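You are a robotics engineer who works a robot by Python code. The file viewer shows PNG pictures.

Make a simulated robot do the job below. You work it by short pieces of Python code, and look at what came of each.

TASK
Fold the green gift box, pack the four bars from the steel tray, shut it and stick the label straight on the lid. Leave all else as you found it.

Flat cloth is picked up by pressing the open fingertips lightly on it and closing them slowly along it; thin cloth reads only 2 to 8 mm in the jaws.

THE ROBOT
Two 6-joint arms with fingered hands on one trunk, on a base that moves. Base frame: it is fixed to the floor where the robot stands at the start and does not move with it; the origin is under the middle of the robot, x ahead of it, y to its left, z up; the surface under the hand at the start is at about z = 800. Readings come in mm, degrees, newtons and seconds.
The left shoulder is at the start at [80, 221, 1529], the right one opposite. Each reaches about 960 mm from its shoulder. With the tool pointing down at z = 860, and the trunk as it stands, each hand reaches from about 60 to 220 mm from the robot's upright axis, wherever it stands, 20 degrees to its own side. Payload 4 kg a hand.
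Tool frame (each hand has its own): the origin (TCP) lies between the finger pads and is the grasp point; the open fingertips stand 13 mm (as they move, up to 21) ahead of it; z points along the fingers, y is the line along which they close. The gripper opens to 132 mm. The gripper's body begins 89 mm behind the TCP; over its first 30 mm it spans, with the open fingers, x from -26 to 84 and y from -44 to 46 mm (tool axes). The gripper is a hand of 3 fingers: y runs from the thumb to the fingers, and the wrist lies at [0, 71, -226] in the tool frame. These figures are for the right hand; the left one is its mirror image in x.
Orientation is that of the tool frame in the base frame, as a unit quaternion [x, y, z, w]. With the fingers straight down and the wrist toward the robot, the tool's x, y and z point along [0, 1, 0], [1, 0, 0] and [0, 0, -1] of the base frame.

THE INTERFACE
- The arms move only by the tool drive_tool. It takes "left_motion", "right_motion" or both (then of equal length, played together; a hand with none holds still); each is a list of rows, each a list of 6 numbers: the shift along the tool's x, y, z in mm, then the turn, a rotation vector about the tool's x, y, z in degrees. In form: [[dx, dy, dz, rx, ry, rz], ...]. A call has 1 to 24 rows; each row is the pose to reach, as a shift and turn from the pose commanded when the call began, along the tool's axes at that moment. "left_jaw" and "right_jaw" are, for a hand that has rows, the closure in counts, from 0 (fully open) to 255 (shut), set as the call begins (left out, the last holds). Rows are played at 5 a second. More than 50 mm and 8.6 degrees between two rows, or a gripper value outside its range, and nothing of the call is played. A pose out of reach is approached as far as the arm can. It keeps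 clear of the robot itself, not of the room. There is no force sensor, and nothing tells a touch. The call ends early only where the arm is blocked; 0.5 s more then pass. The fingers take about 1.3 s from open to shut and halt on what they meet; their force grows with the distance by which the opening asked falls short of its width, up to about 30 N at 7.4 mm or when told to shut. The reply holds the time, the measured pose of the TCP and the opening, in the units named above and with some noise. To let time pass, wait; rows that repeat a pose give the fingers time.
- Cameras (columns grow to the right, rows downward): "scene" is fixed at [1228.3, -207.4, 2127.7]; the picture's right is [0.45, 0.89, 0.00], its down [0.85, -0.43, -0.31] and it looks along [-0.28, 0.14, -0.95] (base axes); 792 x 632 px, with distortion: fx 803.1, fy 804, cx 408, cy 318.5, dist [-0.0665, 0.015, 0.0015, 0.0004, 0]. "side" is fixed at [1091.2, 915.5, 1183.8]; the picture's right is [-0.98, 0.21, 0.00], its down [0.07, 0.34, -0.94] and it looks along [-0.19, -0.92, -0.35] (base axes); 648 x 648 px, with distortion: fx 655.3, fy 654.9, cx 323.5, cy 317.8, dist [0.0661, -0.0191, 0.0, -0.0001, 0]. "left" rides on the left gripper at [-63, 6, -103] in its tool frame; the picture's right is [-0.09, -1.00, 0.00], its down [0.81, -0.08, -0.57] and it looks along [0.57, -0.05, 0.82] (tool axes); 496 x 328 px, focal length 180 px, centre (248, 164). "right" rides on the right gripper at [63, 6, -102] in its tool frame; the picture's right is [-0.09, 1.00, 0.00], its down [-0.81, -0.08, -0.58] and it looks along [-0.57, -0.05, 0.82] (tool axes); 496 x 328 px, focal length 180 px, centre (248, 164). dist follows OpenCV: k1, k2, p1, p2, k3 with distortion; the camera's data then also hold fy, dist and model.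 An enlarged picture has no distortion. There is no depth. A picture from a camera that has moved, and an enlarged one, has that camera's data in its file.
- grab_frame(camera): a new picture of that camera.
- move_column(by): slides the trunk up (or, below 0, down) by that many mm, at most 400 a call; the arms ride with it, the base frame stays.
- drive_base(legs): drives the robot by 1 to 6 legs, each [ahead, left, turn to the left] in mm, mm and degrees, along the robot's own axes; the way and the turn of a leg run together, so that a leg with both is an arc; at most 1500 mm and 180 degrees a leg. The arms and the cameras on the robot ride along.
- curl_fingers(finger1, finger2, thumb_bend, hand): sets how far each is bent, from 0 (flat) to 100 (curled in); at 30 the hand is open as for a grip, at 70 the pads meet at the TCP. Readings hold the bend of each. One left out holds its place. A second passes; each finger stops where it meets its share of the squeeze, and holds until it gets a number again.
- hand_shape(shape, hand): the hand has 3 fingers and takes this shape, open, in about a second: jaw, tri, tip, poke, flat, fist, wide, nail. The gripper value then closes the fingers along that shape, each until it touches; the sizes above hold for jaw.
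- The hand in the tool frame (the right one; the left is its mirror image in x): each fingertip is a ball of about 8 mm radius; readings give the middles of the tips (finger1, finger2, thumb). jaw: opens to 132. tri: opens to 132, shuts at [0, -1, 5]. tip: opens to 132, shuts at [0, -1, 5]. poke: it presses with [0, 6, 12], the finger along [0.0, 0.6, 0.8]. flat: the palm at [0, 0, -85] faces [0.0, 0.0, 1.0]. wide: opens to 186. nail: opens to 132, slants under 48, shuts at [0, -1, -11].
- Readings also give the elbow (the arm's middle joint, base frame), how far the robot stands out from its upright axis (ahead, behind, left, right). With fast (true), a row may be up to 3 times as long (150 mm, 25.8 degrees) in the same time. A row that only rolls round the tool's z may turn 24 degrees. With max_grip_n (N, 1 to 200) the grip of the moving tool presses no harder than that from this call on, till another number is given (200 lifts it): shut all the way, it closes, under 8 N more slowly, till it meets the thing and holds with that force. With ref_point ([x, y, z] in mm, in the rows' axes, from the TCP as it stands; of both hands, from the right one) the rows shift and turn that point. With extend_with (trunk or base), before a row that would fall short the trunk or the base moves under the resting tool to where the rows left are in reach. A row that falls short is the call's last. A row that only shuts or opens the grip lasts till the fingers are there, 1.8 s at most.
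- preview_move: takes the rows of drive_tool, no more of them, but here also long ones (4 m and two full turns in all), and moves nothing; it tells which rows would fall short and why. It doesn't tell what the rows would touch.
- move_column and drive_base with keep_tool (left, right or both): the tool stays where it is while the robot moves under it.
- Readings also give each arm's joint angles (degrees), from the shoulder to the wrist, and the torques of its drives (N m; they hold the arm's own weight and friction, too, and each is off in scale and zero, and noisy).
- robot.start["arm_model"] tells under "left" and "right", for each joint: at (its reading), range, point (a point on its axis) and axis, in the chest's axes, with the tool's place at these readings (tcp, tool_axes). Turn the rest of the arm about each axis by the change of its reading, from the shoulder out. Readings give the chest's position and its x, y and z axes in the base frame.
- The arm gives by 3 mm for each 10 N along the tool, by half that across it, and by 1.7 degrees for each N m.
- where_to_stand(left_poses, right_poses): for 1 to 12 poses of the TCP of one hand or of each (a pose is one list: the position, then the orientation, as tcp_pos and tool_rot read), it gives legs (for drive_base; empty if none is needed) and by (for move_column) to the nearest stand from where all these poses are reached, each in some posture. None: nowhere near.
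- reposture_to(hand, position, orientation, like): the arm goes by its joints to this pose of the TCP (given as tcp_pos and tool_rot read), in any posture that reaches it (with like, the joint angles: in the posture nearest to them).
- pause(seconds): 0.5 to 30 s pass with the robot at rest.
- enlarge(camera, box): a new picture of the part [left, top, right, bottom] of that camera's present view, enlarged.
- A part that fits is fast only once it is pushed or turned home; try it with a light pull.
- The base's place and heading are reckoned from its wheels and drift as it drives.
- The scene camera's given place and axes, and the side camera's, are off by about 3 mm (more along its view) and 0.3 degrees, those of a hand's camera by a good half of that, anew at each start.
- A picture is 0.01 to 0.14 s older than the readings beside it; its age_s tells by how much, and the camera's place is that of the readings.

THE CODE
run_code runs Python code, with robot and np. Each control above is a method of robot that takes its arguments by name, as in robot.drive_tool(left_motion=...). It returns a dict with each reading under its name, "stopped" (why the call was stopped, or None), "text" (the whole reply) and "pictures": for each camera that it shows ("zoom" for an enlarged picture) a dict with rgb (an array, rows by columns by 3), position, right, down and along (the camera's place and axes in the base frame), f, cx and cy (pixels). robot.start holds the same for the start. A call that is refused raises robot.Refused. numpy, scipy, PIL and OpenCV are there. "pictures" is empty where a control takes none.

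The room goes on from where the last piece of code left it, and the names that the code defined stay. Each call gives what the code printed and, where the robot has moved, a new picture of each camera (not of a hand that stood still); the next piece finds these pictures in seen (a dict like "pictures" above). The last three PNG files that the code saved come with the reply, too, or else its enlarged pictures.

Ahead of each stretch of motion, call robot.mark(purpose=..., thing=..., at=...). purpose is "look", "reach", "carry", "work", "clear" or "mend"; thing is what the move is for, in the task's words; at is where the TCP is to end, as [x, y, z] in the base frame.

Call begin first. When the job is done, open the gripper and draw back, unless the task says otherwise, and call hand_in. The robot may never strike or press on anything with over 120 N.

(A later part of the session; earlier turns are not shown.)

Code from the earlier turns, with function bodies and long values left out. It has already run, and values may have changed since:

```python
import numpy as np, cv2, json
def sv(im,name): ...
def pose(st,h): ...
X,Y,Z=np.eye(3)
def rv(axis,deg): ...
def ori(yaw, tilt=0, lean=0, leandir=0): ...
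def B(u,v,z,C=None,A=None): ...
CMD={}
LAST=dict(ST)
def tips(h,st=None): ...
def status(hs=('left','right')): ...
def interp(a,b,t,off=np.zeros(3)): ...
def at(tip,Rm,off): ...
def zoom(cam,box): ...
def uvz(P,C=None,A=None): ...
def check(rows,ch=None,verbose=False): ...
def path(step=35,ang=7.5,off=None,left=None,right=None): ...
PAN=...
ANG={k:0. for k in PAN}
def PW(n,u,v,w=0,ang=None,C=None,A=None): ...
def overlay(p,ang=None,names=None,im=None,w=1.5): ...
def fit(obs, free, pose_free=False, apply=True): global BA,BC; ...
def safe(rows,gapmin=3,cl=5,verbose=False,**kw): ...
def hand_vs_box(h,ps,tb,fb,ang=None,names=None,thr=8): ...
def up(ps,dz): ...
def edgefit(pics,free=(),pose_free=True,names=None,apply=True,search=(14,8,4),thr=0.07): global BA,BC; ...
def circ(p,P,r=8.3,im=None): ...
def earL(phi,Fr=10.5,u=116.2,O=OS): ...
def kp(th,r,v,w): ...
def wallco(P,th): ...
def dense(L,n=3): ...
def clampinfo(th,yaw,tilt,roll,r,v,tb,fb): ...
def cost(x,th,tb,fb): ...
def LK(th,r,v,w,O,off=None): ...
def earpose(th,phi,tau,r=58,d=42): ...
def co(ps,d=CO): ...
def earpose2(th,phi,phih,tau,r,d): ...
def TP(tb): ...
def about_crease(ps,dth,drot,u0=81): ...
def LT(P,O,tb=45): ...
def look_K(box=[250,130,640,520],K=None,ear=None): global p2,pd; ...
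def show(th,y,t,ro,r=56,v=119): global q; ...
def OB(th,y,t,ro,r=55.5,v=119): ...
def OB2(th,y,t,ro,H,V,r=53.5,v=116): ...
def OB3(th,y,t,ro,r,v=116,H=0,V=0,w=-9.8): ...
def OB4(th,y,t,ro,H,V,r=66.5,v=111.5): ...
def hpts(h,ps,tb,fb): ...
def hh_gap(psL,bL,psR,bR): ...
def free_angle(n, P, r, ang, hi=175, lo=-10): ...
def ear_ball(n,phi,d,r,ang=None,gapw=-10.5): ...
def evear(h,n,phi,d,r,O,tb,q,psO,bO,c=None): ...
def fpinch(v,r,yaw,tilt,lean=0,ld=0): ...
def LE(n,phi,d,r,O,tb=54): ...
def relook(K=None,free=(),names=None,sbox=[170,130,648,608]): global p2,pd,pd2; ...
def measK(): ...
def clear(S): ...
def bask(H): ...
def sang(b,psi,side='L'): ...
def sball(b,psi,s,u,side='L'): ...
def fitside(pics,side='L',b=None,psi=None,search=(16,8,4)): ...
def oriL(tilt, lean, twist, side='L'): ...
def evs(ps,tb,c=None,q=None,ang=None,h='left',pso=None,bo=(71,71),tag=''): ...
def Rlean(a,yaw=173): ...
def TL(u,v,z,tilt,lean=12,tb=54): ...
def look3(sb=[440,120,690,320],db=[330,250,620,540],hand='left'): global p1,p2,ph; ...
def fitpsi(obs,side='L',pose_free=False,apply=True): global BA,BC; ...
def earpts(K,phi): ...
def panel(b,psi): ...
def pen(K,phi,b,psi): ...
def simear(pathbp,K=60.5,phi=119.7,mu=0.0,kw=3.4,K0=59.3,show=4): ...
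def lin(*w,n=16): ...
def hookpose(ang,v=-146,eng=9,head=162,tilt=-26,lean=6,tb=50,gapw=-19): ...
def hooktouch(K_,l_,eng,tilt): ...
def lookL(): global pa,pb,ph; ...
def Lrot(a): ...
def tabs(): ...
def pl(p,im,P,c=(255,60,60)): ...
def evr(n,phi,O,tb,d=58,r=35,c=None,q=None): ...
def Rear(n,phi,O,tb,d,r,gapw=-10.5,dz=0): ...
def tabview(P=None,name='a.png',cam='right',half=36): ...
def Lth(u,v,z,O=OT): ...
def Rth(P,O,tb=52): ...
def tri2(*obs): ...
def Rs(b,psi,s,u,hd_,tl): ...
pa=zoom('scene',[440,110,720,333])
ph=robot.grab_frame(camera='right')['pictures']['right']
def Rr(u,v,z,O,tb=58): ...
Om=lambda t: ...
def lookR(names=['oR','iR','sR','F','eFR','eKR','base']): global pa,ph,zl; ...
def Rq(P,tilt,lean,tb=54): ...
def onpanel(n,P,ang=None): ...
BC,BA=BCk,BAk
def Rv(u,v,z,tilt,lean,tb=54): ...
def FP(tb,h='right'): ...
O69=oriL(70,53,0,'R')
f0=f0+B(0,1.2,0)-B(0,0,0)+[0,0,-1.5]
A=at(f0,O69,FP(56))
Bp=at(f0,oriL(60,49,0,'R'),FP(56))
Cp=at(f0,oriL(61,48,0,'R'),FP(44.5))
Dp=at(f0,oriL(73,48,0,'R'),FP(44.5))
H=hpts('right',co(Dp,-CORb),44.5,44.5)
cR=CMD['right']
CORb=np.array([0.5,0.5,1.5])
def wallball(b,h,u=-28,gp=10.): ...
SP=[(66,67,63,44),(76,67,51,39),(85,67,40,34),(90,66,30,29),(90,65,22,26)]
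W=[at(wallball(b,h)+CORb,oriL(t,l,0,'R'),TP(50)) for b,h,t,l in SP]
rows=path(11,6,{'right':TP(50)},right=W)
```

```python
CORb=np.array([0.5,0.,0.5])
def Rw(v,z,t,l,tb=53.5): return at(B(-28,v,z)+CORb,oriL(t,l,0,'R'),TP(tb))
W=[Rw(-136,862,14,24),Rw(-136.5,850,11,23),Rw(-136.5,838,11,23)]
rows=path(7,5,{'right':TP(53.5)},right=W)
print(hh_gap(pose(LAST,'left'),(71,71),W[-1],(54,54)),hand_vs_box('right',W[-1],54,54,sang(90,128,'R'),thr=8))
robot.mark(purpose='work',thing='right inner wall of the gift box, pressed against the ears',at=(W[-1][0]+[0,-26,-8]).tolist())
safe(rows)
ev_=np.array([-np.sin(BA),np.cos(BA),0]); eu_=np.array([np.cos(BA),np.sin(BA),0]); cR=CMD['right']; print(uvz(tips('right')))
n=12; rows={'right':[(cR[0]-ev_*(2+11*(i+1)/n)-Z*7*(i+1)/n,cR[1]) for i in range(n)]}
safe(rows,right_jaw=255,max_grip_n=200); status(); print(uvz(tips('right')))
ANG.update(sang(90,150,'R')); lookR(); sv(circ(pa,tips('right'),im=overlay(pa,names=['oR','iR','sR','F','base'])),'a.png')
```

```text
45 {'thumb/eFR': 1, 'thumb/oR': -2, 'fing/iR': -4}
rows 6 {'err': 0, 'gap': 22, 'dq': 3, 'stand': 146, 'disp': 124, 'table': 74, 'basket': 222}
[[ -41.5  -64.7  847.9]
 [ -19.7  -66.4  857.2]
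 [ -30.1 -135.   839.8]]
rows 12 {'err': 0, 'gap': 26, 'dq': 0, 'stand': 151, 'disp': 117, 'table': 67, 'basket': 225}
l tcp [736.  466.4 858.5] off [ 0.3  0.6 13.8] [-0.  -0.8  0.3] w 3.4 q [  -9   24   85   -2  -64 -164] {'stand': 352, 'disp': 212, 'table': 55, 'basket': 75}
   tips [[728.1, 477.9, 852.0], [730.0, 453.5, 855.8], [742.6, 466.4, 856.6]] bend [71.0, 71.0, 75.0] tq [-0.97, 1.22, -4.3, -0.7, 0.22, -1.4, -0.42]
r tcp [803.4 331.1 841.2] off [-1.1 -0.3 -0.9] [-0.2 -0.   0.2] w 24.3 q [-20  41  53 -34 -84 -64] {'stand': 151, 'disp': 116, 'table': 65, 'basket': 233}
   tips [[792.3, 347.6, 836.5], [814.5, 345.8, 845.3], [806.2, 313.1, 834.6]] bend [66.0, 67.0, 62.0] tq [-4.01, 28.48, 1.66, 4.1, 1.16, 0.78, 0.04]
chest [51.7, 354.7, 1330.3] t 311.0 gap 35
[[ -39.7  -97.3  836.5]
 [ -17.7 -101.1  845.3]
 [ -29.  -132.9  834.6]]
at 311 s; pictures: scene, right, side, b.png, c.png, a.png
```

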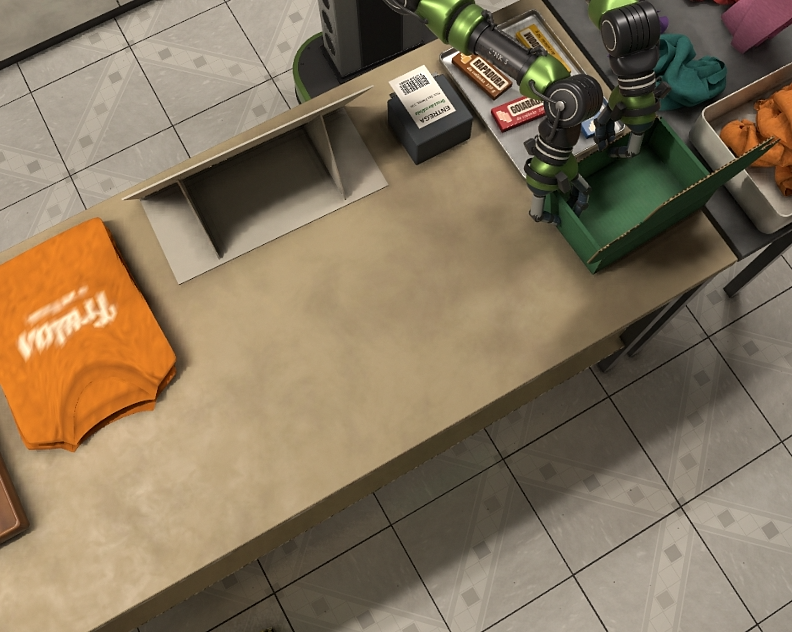

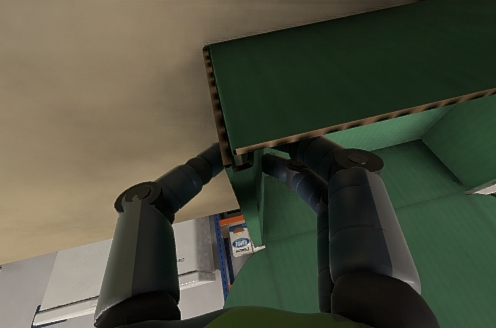

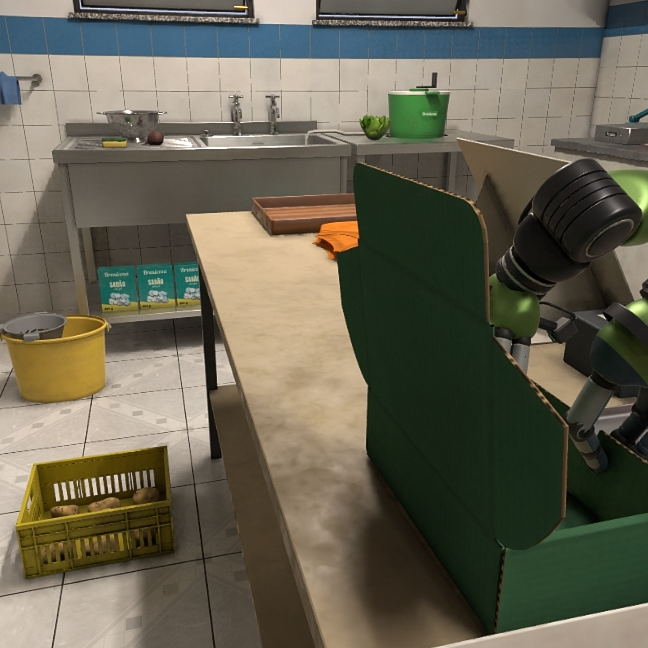

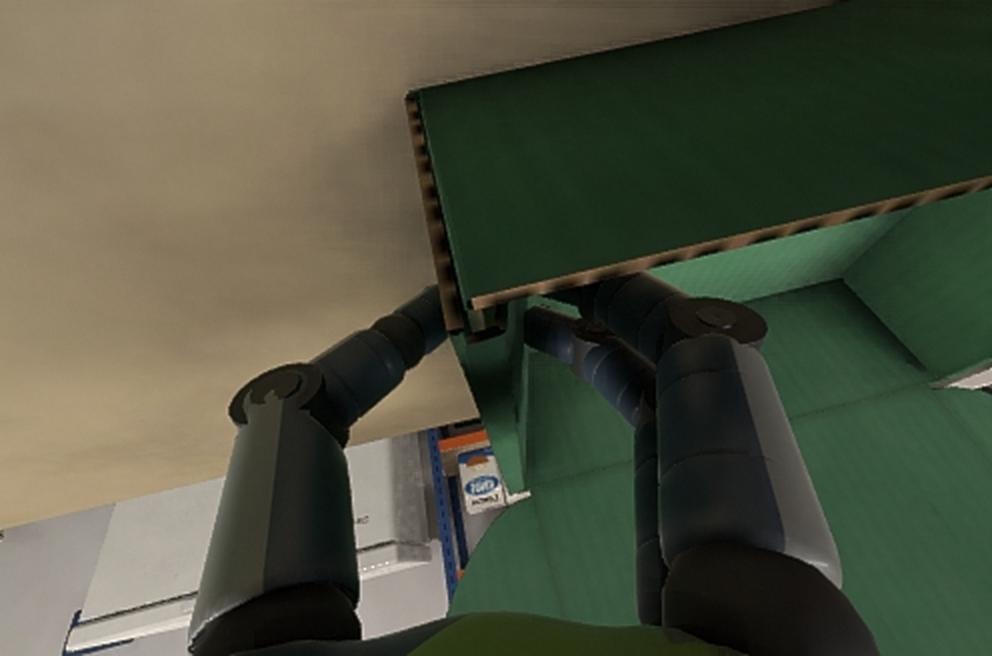

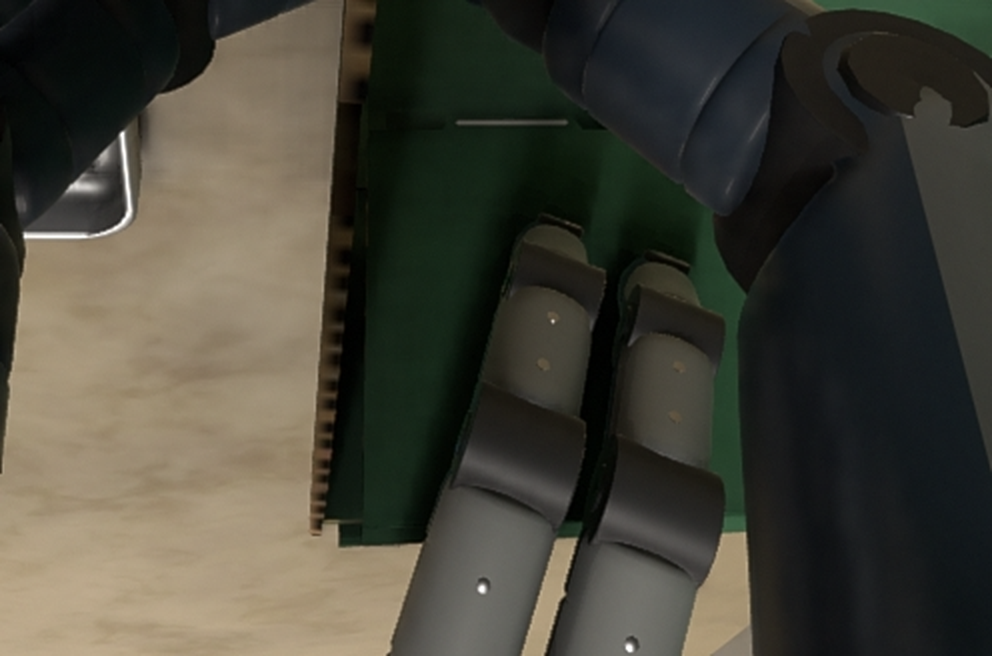

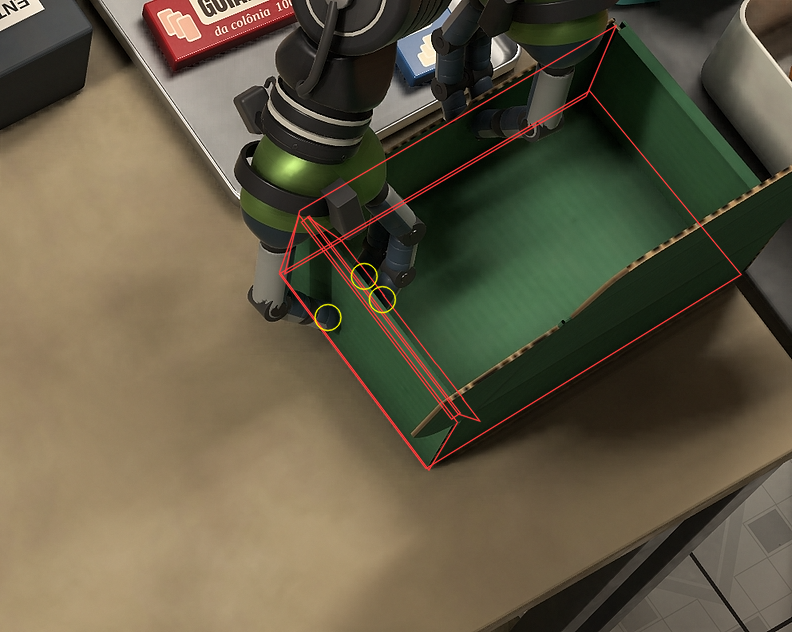

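```python
cR=CMD['right']; n=8
rows={'right':[(cR[0]-ev_*(6.5*min(1,(i+1)/5))-Z*3*min(1,(i+1)/5),cR[1]) for i in range(n)]}
safe(rows); status(); print(uvz(tips('right')))
ANG.update(sang(90,180,'R')); lookR()
```

```text
rows 8 {'err': 0, 'gap': 37, 'dq': 0, 'stand': 147, 'disp': 115, 'table': 64, 'basket': 235}
l tcp [736.2 466.3 858.6] off [ 0.5  0.5 13.9] [-0.1 -0.8  0.3] w 3.4 q [  -9   24   85   -2  -63 -164] {'stand': 354, 'disp': 214, 'table': 56, 'basket': 75}
   tips [[728.3, 477.8, 852.1], [730.3, 453.4, 855.9], [742.8, 466.3, 856.7]] bend [71.0, 71.0, 75.0] tq [-0.42, 0.13, -3.81, -0.37, -0.29, -1.8, -0.48]
r tcp [804.6 329.4 841.3] off [-0.5  4.4  2.2] [ 0.3 -0.3  0.5] w 24.1 q [-20  41  53 -34 -83 -64] {'stand': 149, 'disp': 116, 'table': 63, 'basket': 236}
   tips [[794.0, 344.7, 838.4], [815.7, 344.1, 845.6], [807.3, 313.8, 836.6]] bend [67.0, 67.0, 63.0] tq [1.98, 23.5, 1.58, 2.27, -0.9, -0.88, -0.09]
chest [52.9, 356.5, 1330.7] t 312.7 gap 40
[[ -38.2 -100.3  838.4]
 [ -16.8 -102.9  845.6]
 [ -27.9 -132.3  836.6]]
at 313 s; pictures: scene, side, a.png, b.png, c.png
```

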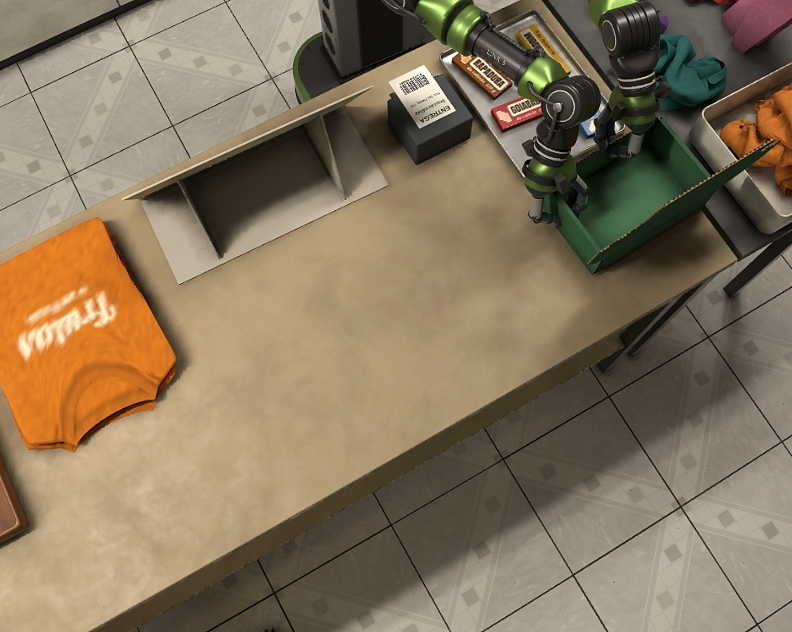

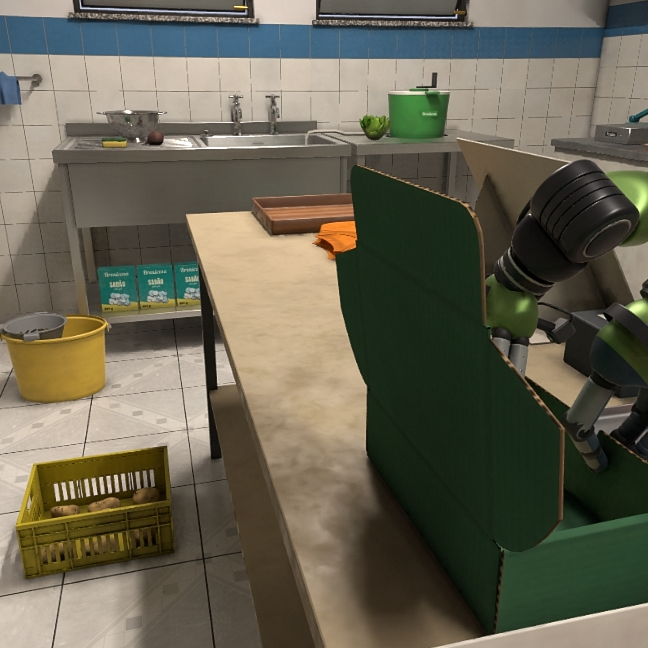

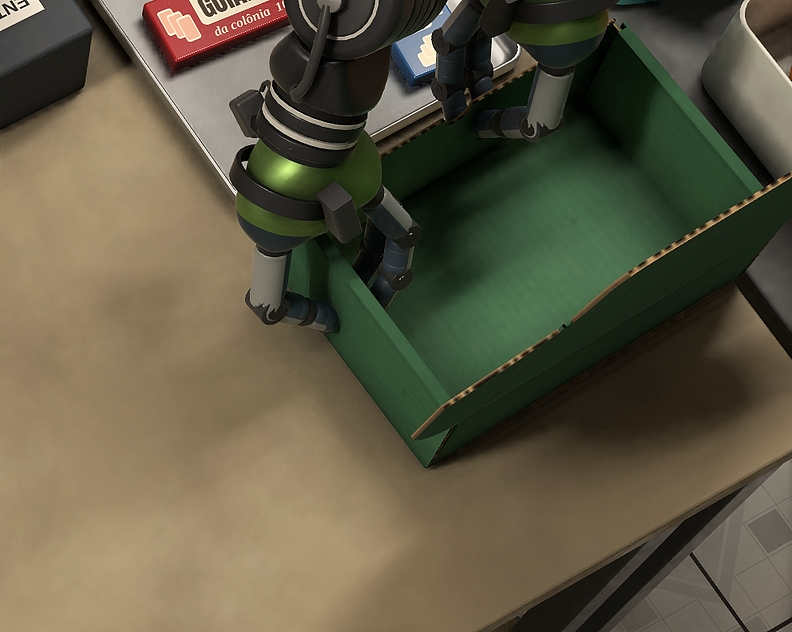

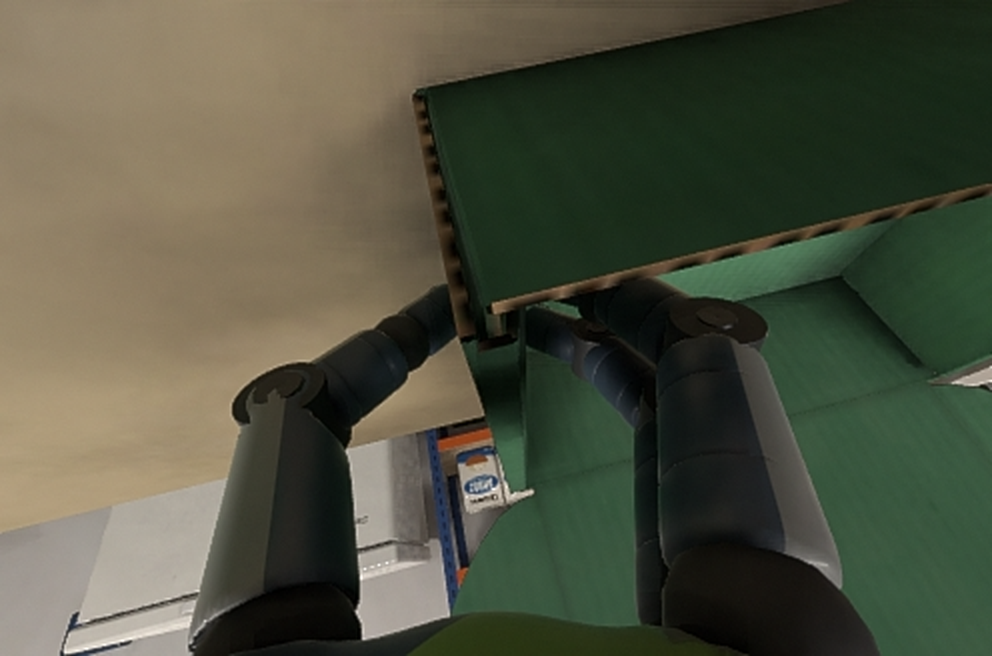

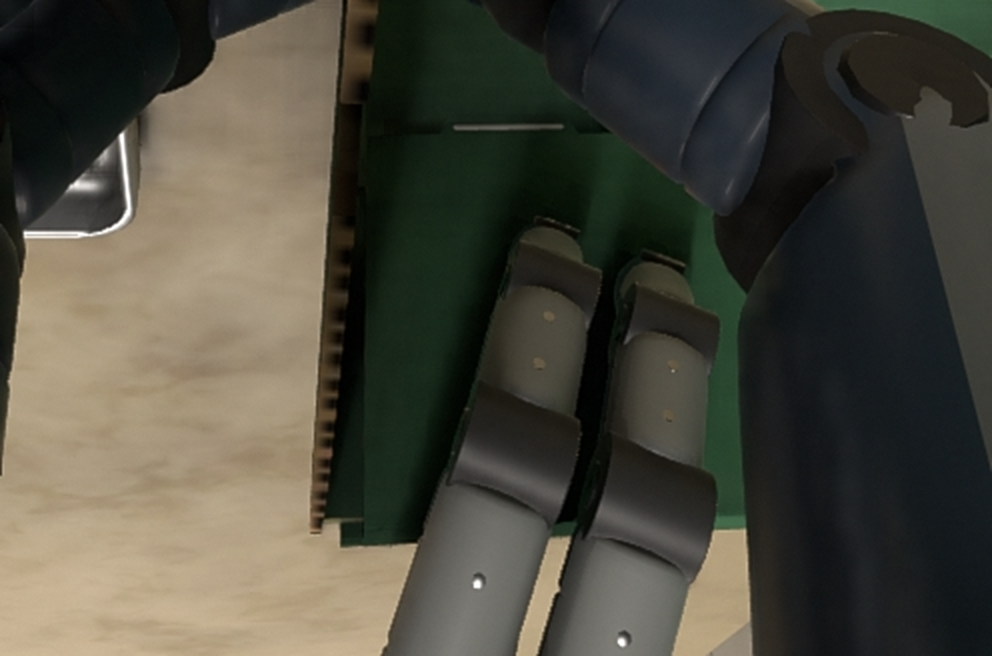

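```python
cR=CMD['right']
rows={'right':[(cR[0]+ev_*a-Z*b,cR[1]) for a,b in ((3,0),(4,5),(5,11),(5.5,17),(6,23),(6,27),(6,27))]}
safe(rows,cl=-20,right_jaw=255,max_grip_n=10); status(('right',)); print(uvz(tips('right')))
cR=CMD['right']; pre=pose(LAST,'right')[0][2]-cR[0][2]
rows={'right':[(cR[0]-ev_*a+Z*(pre-3)*b,cR[1]) for a,b in ((0,.2),(1,.5),(2.5,.8),(4,1),(6,1),(7,1),(8,1),(8,1),(8,1))]}
safe(rows,cl=-20,right_jaw=255,max_grip_n=200); status(); print(uvz(tips('right')))
lookR()
```

```text
rows 7 {'err': 0, 'gap': 40, 'dq': 1, 'stand': 149, 'disp': 112, 'table': 37, 'basket': 228}
r tcp [804.8 331.1 820.4] off [0.3 0.2 8.3] [ 0.2 -0.6  0.4] w 27.4 q [-20  42  48 -34 -80 -62] {'stand': 151, 'disp': 112, 'table': 43, 'basket': 232}
   tips [[793.4, 350.8, 815.7], [816.0, 349.0, 824.6], [807.5, 311.8, 815.2]] bend [63.0, 64.0, 62.0] tq [-2.93, 13.87, 1.58, -0.98, 1.72, -0.54, -0.44]
chest [50.5, 355.4, 1330.5] t 314.4 gap 
[[ -38.3  -94.2  815.7]
 [ -16.   -98.   824.6]
 [ -27.9 -134.3  815.2]]
rows 9 {'err': 0, 'gap': 42, 'dq': 2, 'stand': 146, 'disp': 110, 'table': 38, 'basket': 229}
l tcp [735.6 466.7 858.3] off [-0.1  0.9 13.6] [-0.  -0.8  0.2] w 3.7 q [  -9   24   85   -2  -64 -164] {'stand': 354, 'disp': 213, 'table': 55, 'basket': 74}
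   tips [[727.7, 478.2, 851.8], [729.6, 453.8, 855.6], [742.2, 466.7, 856.4]] bend [71.0, 71.0, 75.0] tq [-0.28, 1.31, -4.44, -0.34, 0.36, -1.36, -0.35]
r tcp [804.9 324.4 817.4] off [-0.4  1.4  0. ] [ 0.1 -0.1  0.6] w 16.4 q [-20  41  49 -34 -80 -62] {'stand': 146, 'disp': 111, 'table': 40, 'basket': 236}
   tips [[793.2, 334.8, 813.0], [815.4, 336.0, 821.7], [805.6, 314.0, 815.4]] bend [70.0, 69.0, 66.0] tq [-2.88, 25.53, 1.77, 2.81, 0.8, -0.28, -0.16]
chest [52.6, 356.3, 1330.5] t 316.4 gap 50
[[ -40.  -110.1  813. ]
 [ -17.7 -110.9  821.7]
 [ -29.5 -131.9  815.4]]
at 316 s; pictures: scene, right, side, a.png, b.png, c.png
```

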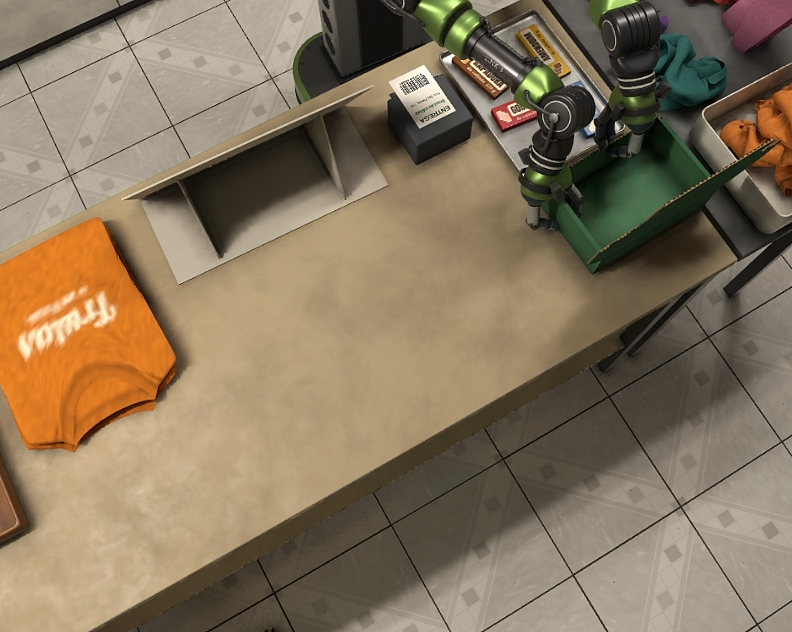

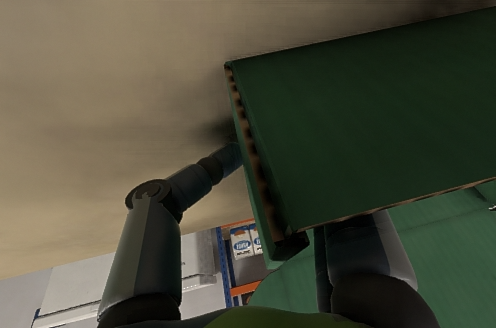

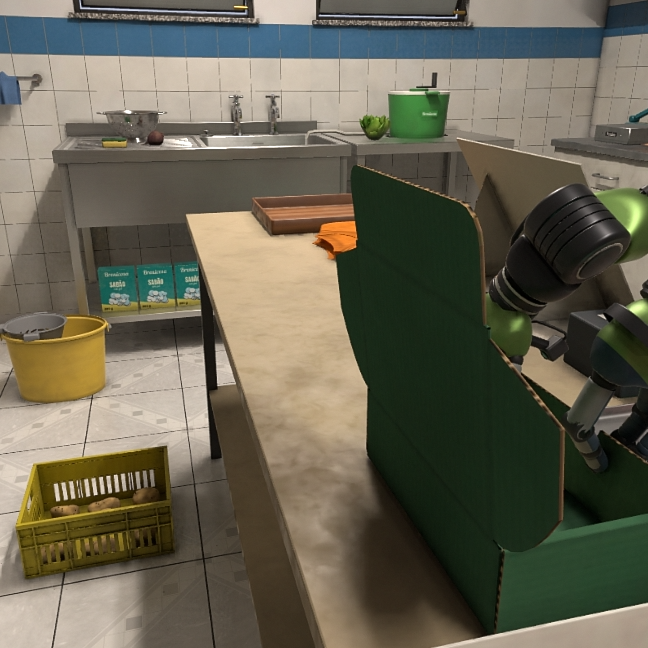

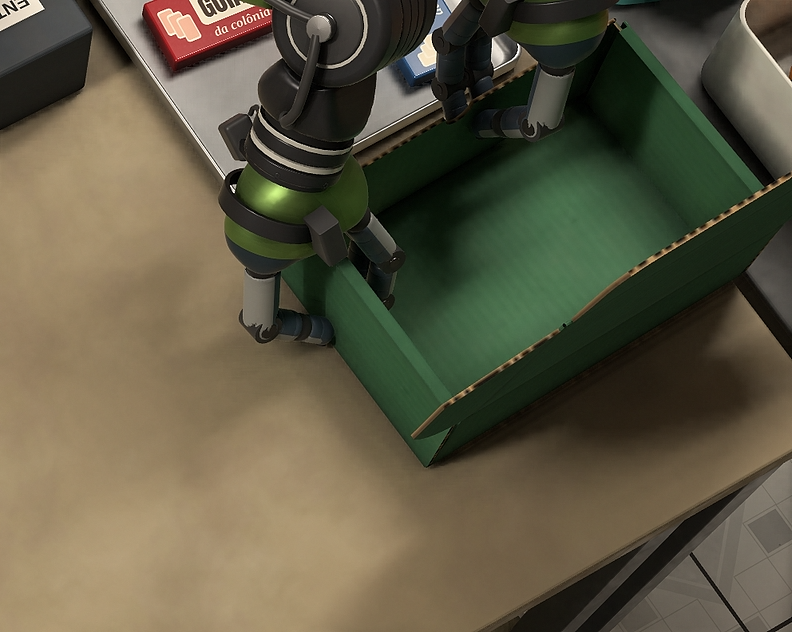

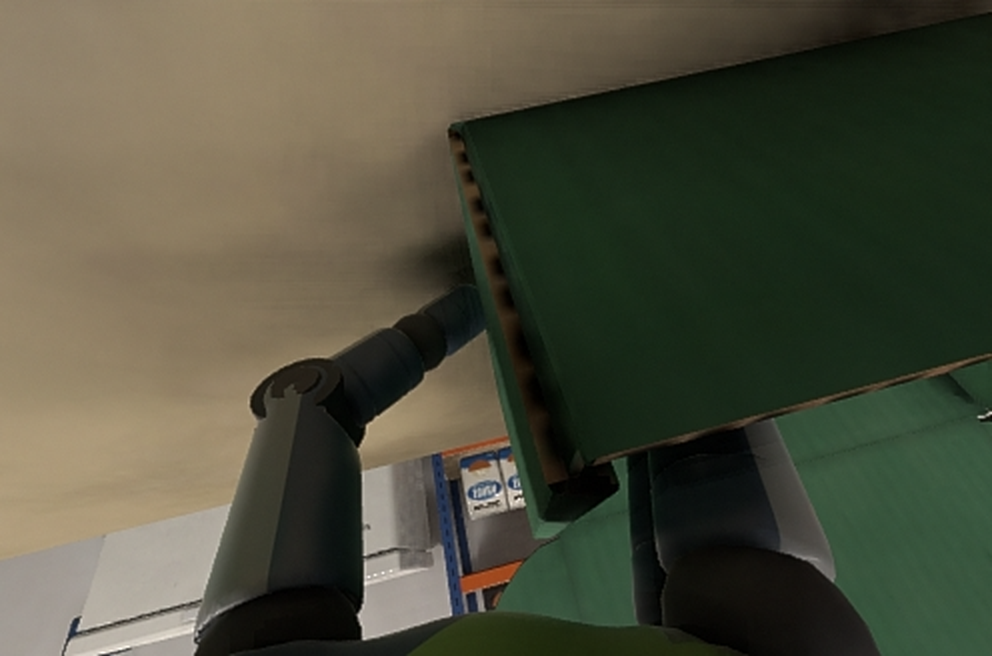

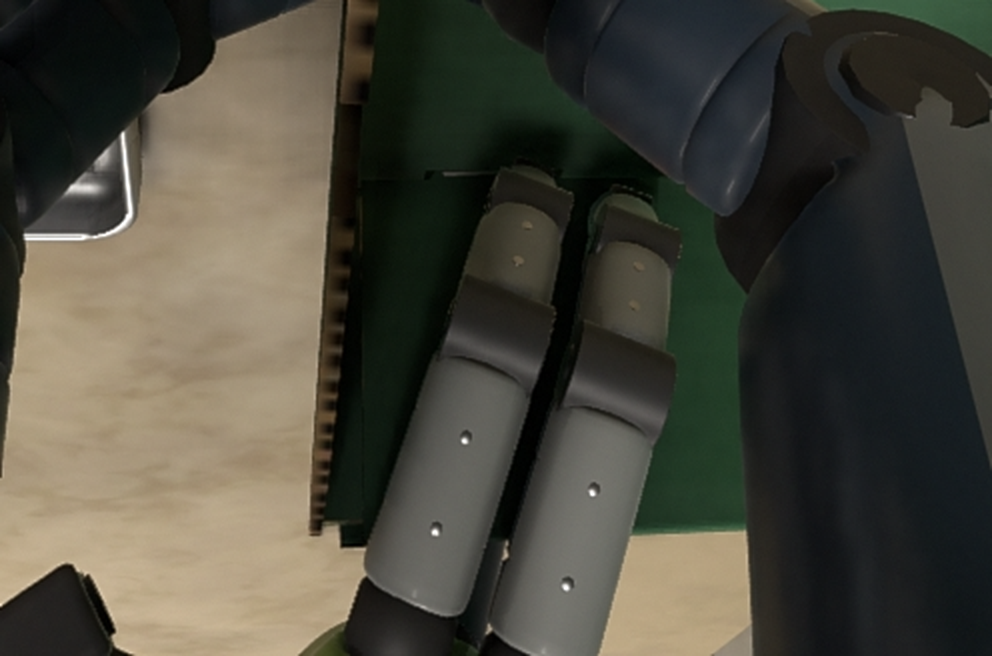

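```python
cL,cR=CMD['left'],CMD['right']
BCo,BAo=BC.copy(),BA; Pr=uvz(cR[0]); BC=np.array([819,425.]); BA=0.
Rend=(B(Pr[0],Pr[1],cR[0][2]),rv(Z,-np.degrees(BAo))@cR[1])
OH=ori(-162,-19)
rL=[up(cL,8),up(cL,15),up(cL,32),up(cL,62),(cL[0]+[2,8,92],interp(cL,(cL[0],OH),.2)[1]),(cL[0]+[8,24,118],interp(cL,(cL[0],OH),.45)[1]),(cL[0]+[18,46,140],interp(cL,(cL[0],OH),.7)[1]),(cL[0]+[30,70,158],interp(cL,(cL[0],OH),.9)[1])]
rR=[cR,cR,cR]+[interp(cR,Rend,t) for t in (.12,.38,.68,.9,1)]
robot.mark(purpose='carry',thing='gift box, squared and drawn back from the table edge',at=Rend[0].tolist())
safe({'left':rL,'right':rR},left_jaw=190); status()
pa=zoom('scene',[480,100,790,347]); pb=zoom('side',[250,140,648,648])
ANG.update(K=88,lid=-5,F=86,dL=1,dR=0,tuck=-1,eFR=90,eKR=90)
sv(overlay(pa,names=['oR','oL','F','K','lid','tuck','dL','dR']),'a.png'); sv(overlay(pb,names=['oR','oL','F','K','lid','tuck','dL','dR']),'b.png')
```

```text
rows 8 {'err': 0, 'gap': 44, 'dq': 5, 'stand': 140, 'disp': 91, 'table': 42, 'basket': 72}
l tcp [ 765.4  536.1 1001. ] off [-0.3  0.3 -1.7] [-0.2 -0.2 -0.2] w 32.9 q [  -9   29   99  -21  -73 -159] {'stand': 377, 'disp': 267, 'table': 135, 'basket': 98}
   tips [[741.3, 542.1, 988.4], [747.5, 517.8, 988.7], [790.6, 543.6, 1004.8]] bend [60.0, 60.0, 60.0] tq [-0.42, 10.22, -4.05, 4.98, -0.1, 1.06, -0.25]
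r tcp [792.  305.9 817.4] off [2.1 3.9 0. ] [ 0.3 -0.1  0.5] w 16.2 q [-19  37  56 -34 -85 -60] {'stand': 142, 'disp': 92, 'table': 40, 'basket': 245}
   tips [[781.0, 318.6, 813.2], [804.8, 316.7, 820.1], [792.0, 297.1, 815.1]] bend [70.0, 69.0, 67.0] tq [2.47, 22.93, 1.74, 2.09, -0.99, -0.5, 0.03]
chest [53.9, 357.4, 1330.3] t 319.2 gap 105
at 319 s; pictures: scene, right, left, side, a.png, b.png
```

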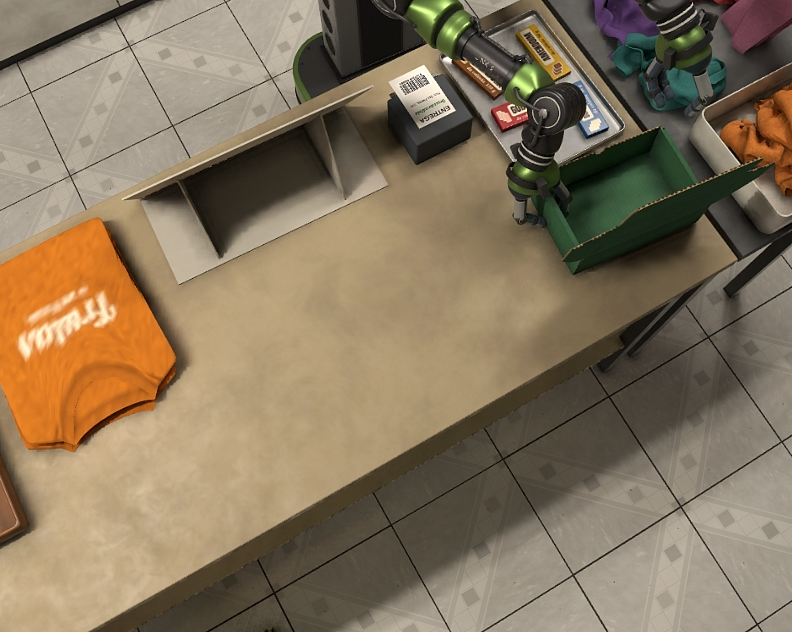

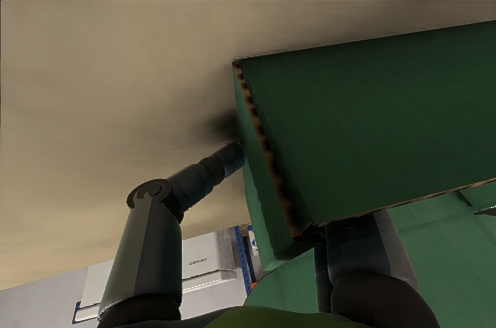

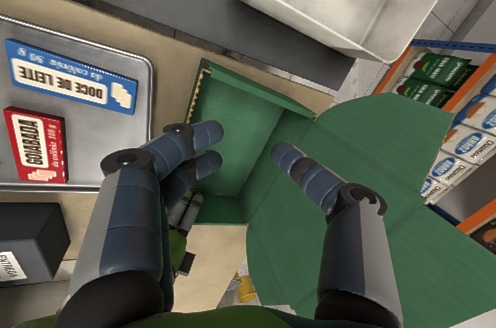

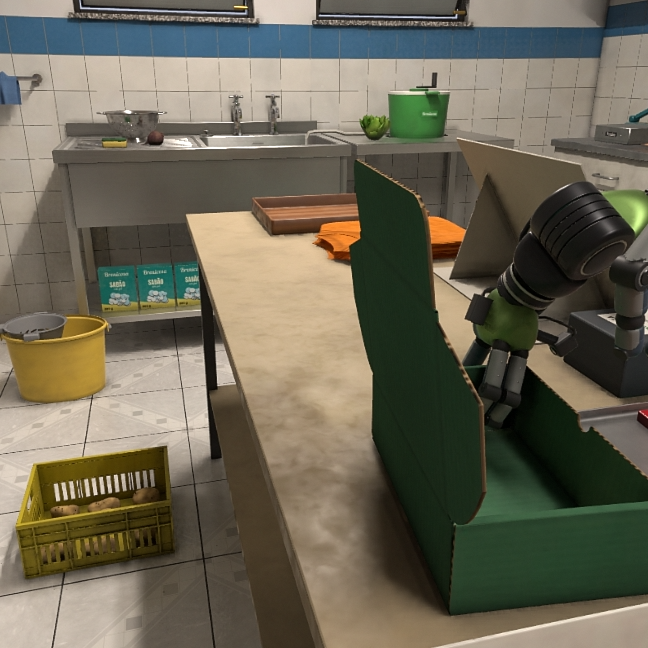

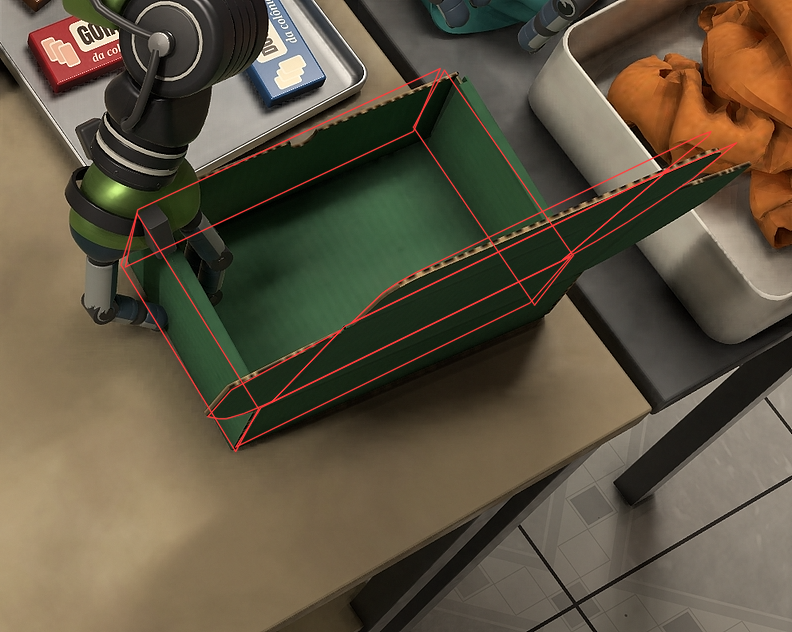

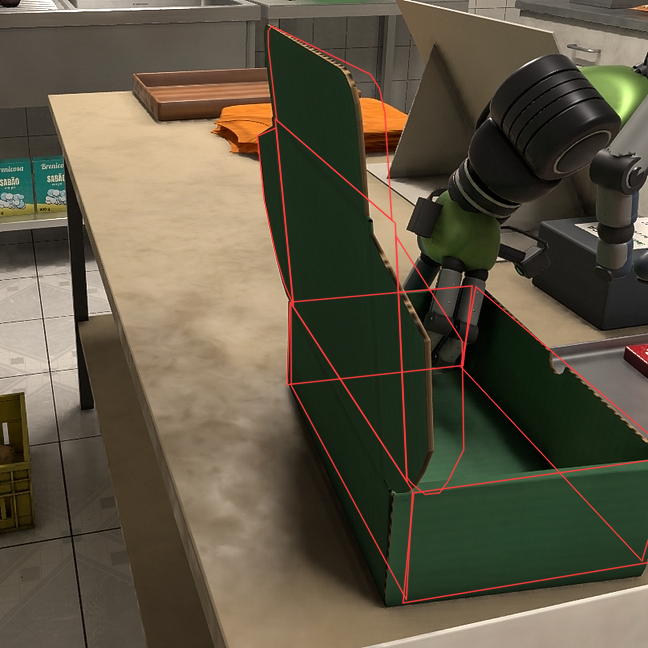

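```python
import inspect
for k in PAN: print(k,PAN[k])
ps=zoom('scene',[480,100,790,347]); pd=zoom('side',[250,140,648,648])
from PIL import Image
Image.fromarray(overlay(ps)).save('a.png'); Image.fromarray(overlay(pd)).save('b.png')
status()
```

```text
base (None, None, None, [(-81, -128), (81, -128), (81, 128), (-81, 128)])
F ('base', (-81, 0), (-1, 0), [(-81, -124.5), (-160, -124.5), (-160, 124.5), (-81, 124.5)])
K ('base', (81, 0), (1, 0), [(81, -124.5), (160, -124.5), (160, 124.5), (81, 124.5)])
lid ('K', (160, 0), (1, 0), [(160, -116.5), (320, -116.5), (320, 116.5), (160, 116.5)])
tuck ('lid', (320, 0), (1, 0), [(320, -112), (376, -112), (387, -107), (392, -96), (392, 96), (387, 107), (376, 112), (320, 112)])
eFL ('F', (0, 124.5), (0, 1), [(-84.5, 124.5), (-84.5, 198), (-88, 202), (-143, 202), (-155, 176), (-158.5, 124.5)])
eKL ('K', (0, 124.5), (0, 1), [(84.5, 124.5), (84.5, 198), (88, 202), (143, 202), (155, 176), (158.5, 124.5)])
oL ('base', (0, 128), (0, 1), [(-82.5, 128), (-82.5, 207), (82.5, 207), (82.5, 128)])
sL ('oL', (0, 207), (0, 1), [(-78.5, 207), (-78.5, 213.3), (78.5, 213.3), (78.5, 207)])
iL ('sL', (0, 213.3), (0, 1), [(-78.5, 213.3), (-75.5, 290.3), (-57, 290.3), (-57, 293.5), (-29, 293.5), (-29, 290.3), (29, 290.3), (29, 293.5), (57, 293.5), (57, 290.3), (75.5, 290.3), (78.5, 213.3)])
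dL ('lid', (0, 116.5), (0, 1), [(163, 116.5), (164, 124), (170, 141), (185, 159), (200, 169), (231, 186), (289, 186), (313, 116.5)])
eFR ('F', (0, -124.5), (0, -1), [(-84.5, -124.5), (-84.5, -198), (-88, -202), (-143, -202), (-155, -176), (-158.5, -124.5)])
eKR ('K', (0, -124.5), (0, -1), [(84.5, -124.5), (84.5, -198), (88, -202), (143, -202), (155, -176), (158.5, -124.5)])
oR ('base', (0, -128), (0, -1), [(-82.5, -128), (-82.5, -207), (82.5, -207), (82.5, -128)])
sR ('oR', (0, -207), (0, -1), [(-78.5, -207), (-78.5, -213.3), (78.5, -213.3), (78.5, -207)])
iR ('sR', (0, -213.3), (0, -1), [(-78.5, -213.3), (-75.5, -290.3), (-57, -290.3), (-57, -293.5), (-29, -293.5), (-29, -290.3), (29, -290.3), (29, -293.5), (57, -293.5), (57, -290.3), (75.5, -290.3), (78.5, -213.3)])
dR ('lid', (0, -116.5), (0, -1), [(163, -116.5), (164, -124), (170, -141), (185, -159), (200, -169), (231, -186), (289, -186), (313, -116.5)])
l tcp [ 765.4  536.1 1001. ] off [-0.3  0.3 -1.7] [-0.2 -0.2 -0.2] w 32.9 q [  -9   29   99  -21  -73 -159] {'stand': 377, 'disp': 267, 'table': 135, 'basket': 98}
   tips [[741.3, 542.1, 988.4], [747.5, 517.8, 988.7], [790.6, 543.6, 1004.8]] bend [60.0, 60.0, 60.0] tq [-0.42, 10.22, -4.05, 4.98, -0.1, 1.06, -0.25]
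r tcp [792.  305.9 817.4] off [2.1 3.9 0. ] [ 0.3 -0.1  0.5] w 16.2 q [-19  37  56 -34 -85 -60] {'stand': 142, 'disp': 92, 'table': 40, 'basket': 245}
   tips [[781.0, 318.6, 813.2], [804.8, 316.7, 820.1], [792.0, 297.1, 815.1]] bend [70.0, 69.0, 67.0] tq [2.47, 22.93, 1.74, 2.09, -0.99, -0.5, 0.03]
chest [53.9, 357.4, 1330.3] t 319.2 gap 105
at 319 s; pictures: a.png, b.png
```

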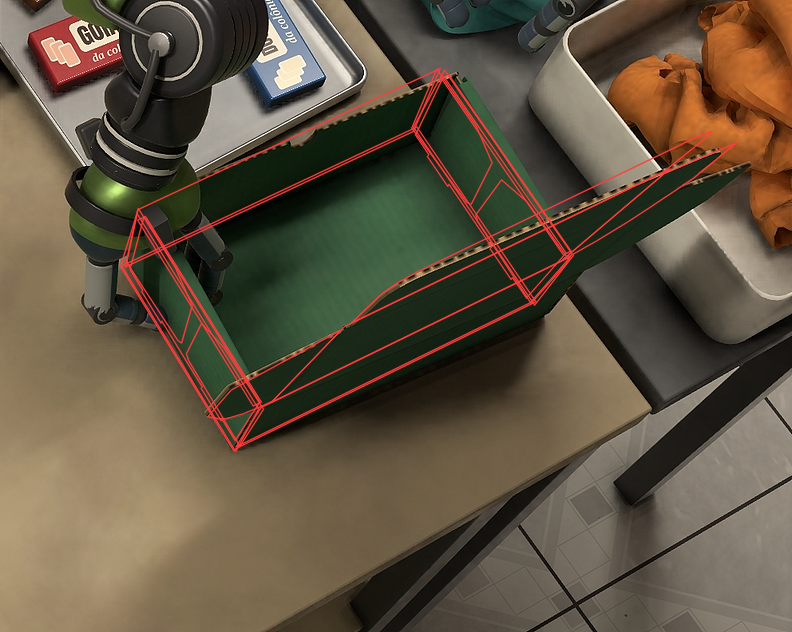

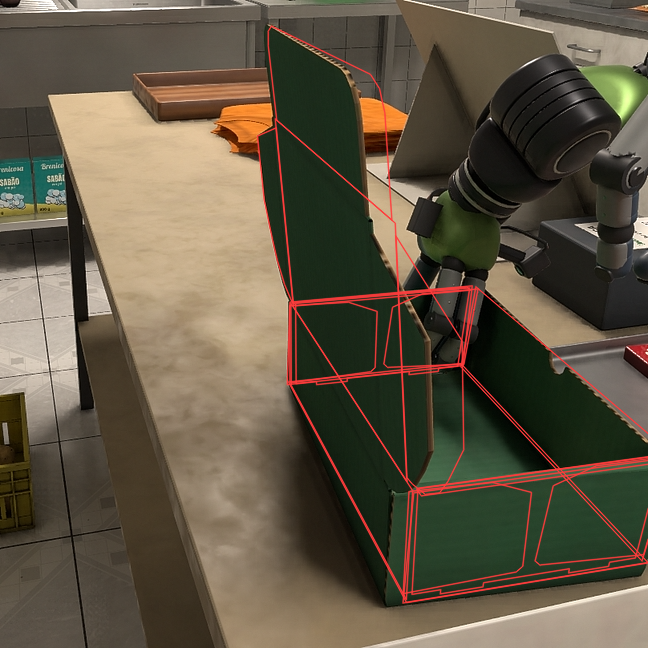

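```python
obs=[(pd,np.array([386,605.]),'base',82.5,129.5,-1.5),(ps,np.array([545,316.]),'base',82.5,129.5,-1.5),(ps,np.array([236,449.]),'base',82.5,-129.5,-1.5)]
fit(obs,[],pose_free=True)
edgefit([ps,pd],free=('lid','tuck','dL','dR'),pose_free=False,names=['lid','tuck','dL','dR'])
edgefit([ps,pd],free=('lid','tuck','dL','dR'),pose_free=True,names=['lid','tuck','dL','dR','base','oL','F'],apply=False)
Image.fromarray(overlay(ps)).save('a.png'); Image.fromarray(overlay(pd)).save('b.png')
z=tabview(B(40,-120,803),'c.png','left',40)
print(uvz(tips('right')))
```

```text
{} [ 4.9  4.3 -2.7] res [ 0.7  4.2  0.4 -0.1 -3.8  2.1]
box [823.9 429.3] -2.7160993702644154
{'lid': np.float64(-5.1), 'tuck': np.float64(-1.6), 'dL': np.float64(0.5), 'dR': np.float64(0.4)} [] med 0.63 {'lid': 20, 'tuck': 86, 'dL': 48, 'dR': 51}
{'lid': np.float64(-4.7), 'tuck': np.float64(-1.7), 'dL': np.float64(1.3), 'dR': np.float64(1.4)} [ 1.3 -1.6 -0. ] med 0.7 {'lid': 24, 'tuck': 85, 'dL': 50, 'dR': 51, 'base': 117, 'oL': 46, 'F': 60}
[[ -37.6 -112.7  813.2]
 [ -13.8 -113.4  820.1]
 [ -25.6 -133.6  815.1]]
at 319 s; pictures: a.png, b.png, c.png
```

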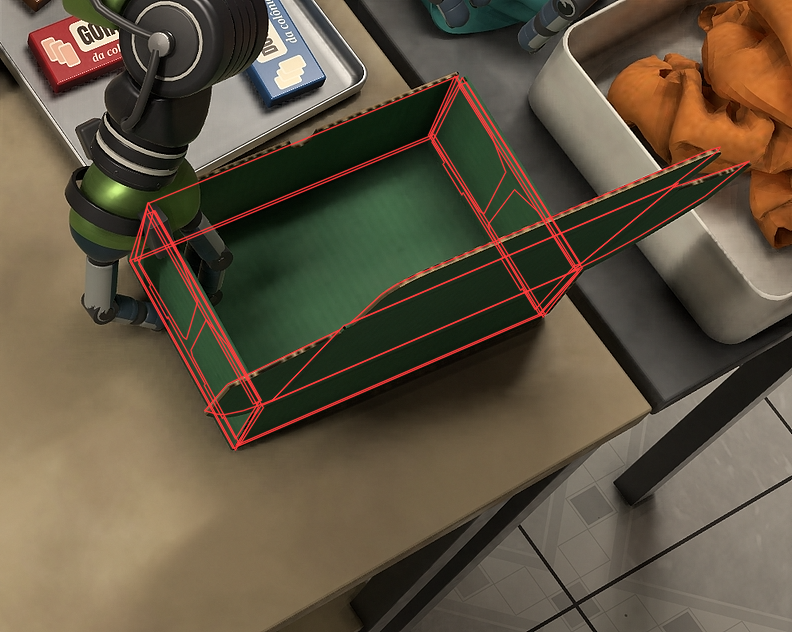

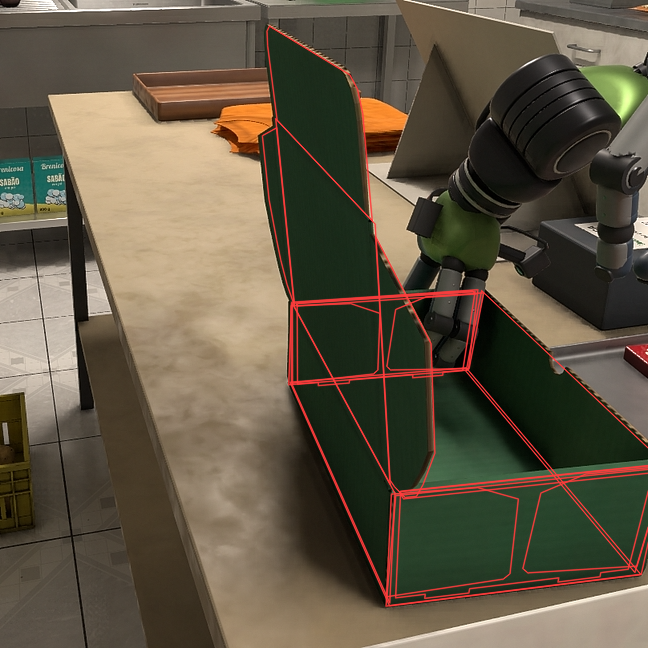

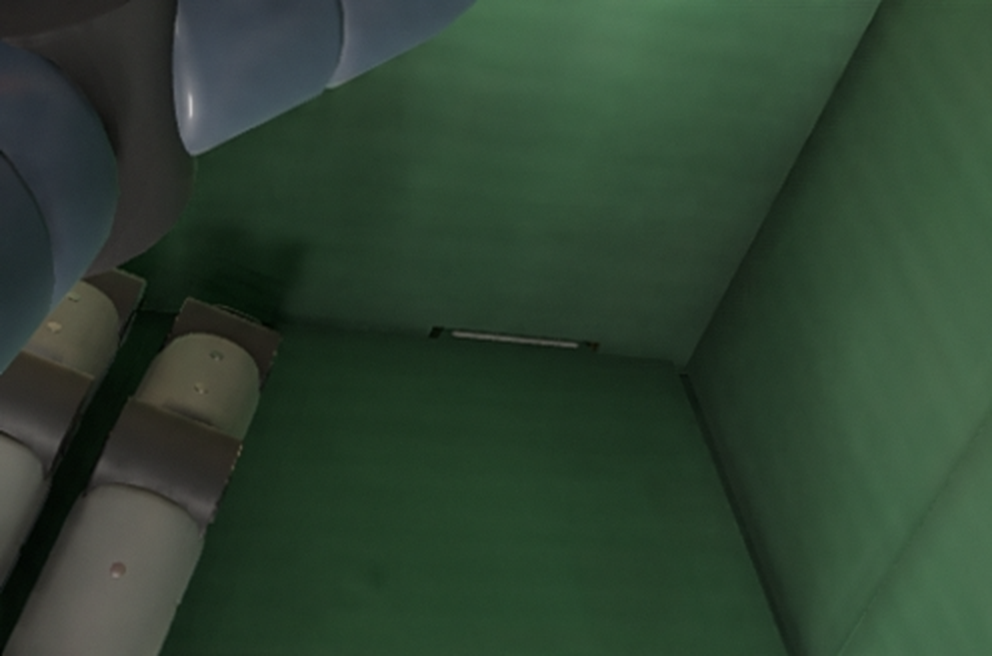

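```python
BC=np.array([824.4,428.6])
OR=oriL(8,14,0,'R'); p0=CMD['right']; meas=pose(LAST,'right')
print(p0[0],meas[0])
ANG.update(lid=-5,tuck=-1.6,dL=0.5,dR=0.5)
pA=(meas[0]+np.array([0,0,1.]),p0[1])
pB=at(B(-22,-140,884),oriL(9,17,0,'R'),TP(58))
pC=at(B(-8,-124.5,900),OR,TP(58))
for ps_,t in ((pA,'A'),(pB,'B'),(pC,'C')): evs(ps_,58,ang=ANG,h='right',bo=(60,60),tag=t)
print(uvz(np.array([pA[0]+pA[1]@TP(58),pA[0]+pA[1]@FP(58),pB[0]+pB[1]@FP(58),pC[0]+pC[1]@FP(58)])))
rows=path(25,7.5,None,right=[pA,pB,pC]); check(rows,verbose=True)
```

```text
[789.9 302.  817.4] [792.  305.9 817.4]
A e0.0 [-19  38  55 -35 -86 -60] [ 703  336 1037] [142, 94, 43, 246] gap 104 113 {'thumb/table': 1, 'fing/base': 3}
B e0.0 [-20  46  55 -35 -98 -66] [ 731  357 1117] [153, 144, 123, 252] gap 72 72 {'thumb/oR': 3, 'thumb/sR': 4}
C e0.0 [-21  54  42 -35 -97 -65] [ 757  375 1135] [162, 176, 139, 249] gap 59 57 {}
[[ -23.7 -151.7  809.4]
 [ -36.9  -95.9  814.4]
 [ -33.1  -83.7  888.1]
 [ -19.3  -68.2  903.7]]
 0 | r e 0.0 dq  1 [-19  38  55 -35 -86 -60] [142, 94, 43, 246] gap 104
 1 | r e 0.0 dq  5 [-19  40  56 -35 -90 -62] [146, 107, 71, 250] gap 95
 2 | r e 0.0 dq  4 [-20  43  55 -35 -94 -64] [150, 124, 98, 250] gap 81
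 3 | r e 0.0 dq  4 [-20  46  55 -35 -98 -66] [153, 144, 123, 252] gap 72
 4 | r e 0.0 dq  6 [-20  49  49 -35 -98 -65] [157, 160, 131, 250] gap 65
 5 | r e 0.0 dq  7 [-21  54  42 -35 -97 -65] [162, 176, 139, 249] gap 60
rows 6 {'err': 0, 'gap': 60, 'dq': 6, 'stand': 142, 'disp': 94, 'table': 43, 'basket': 246}
at 319 s; pictures: none, as the robot has not moved
```

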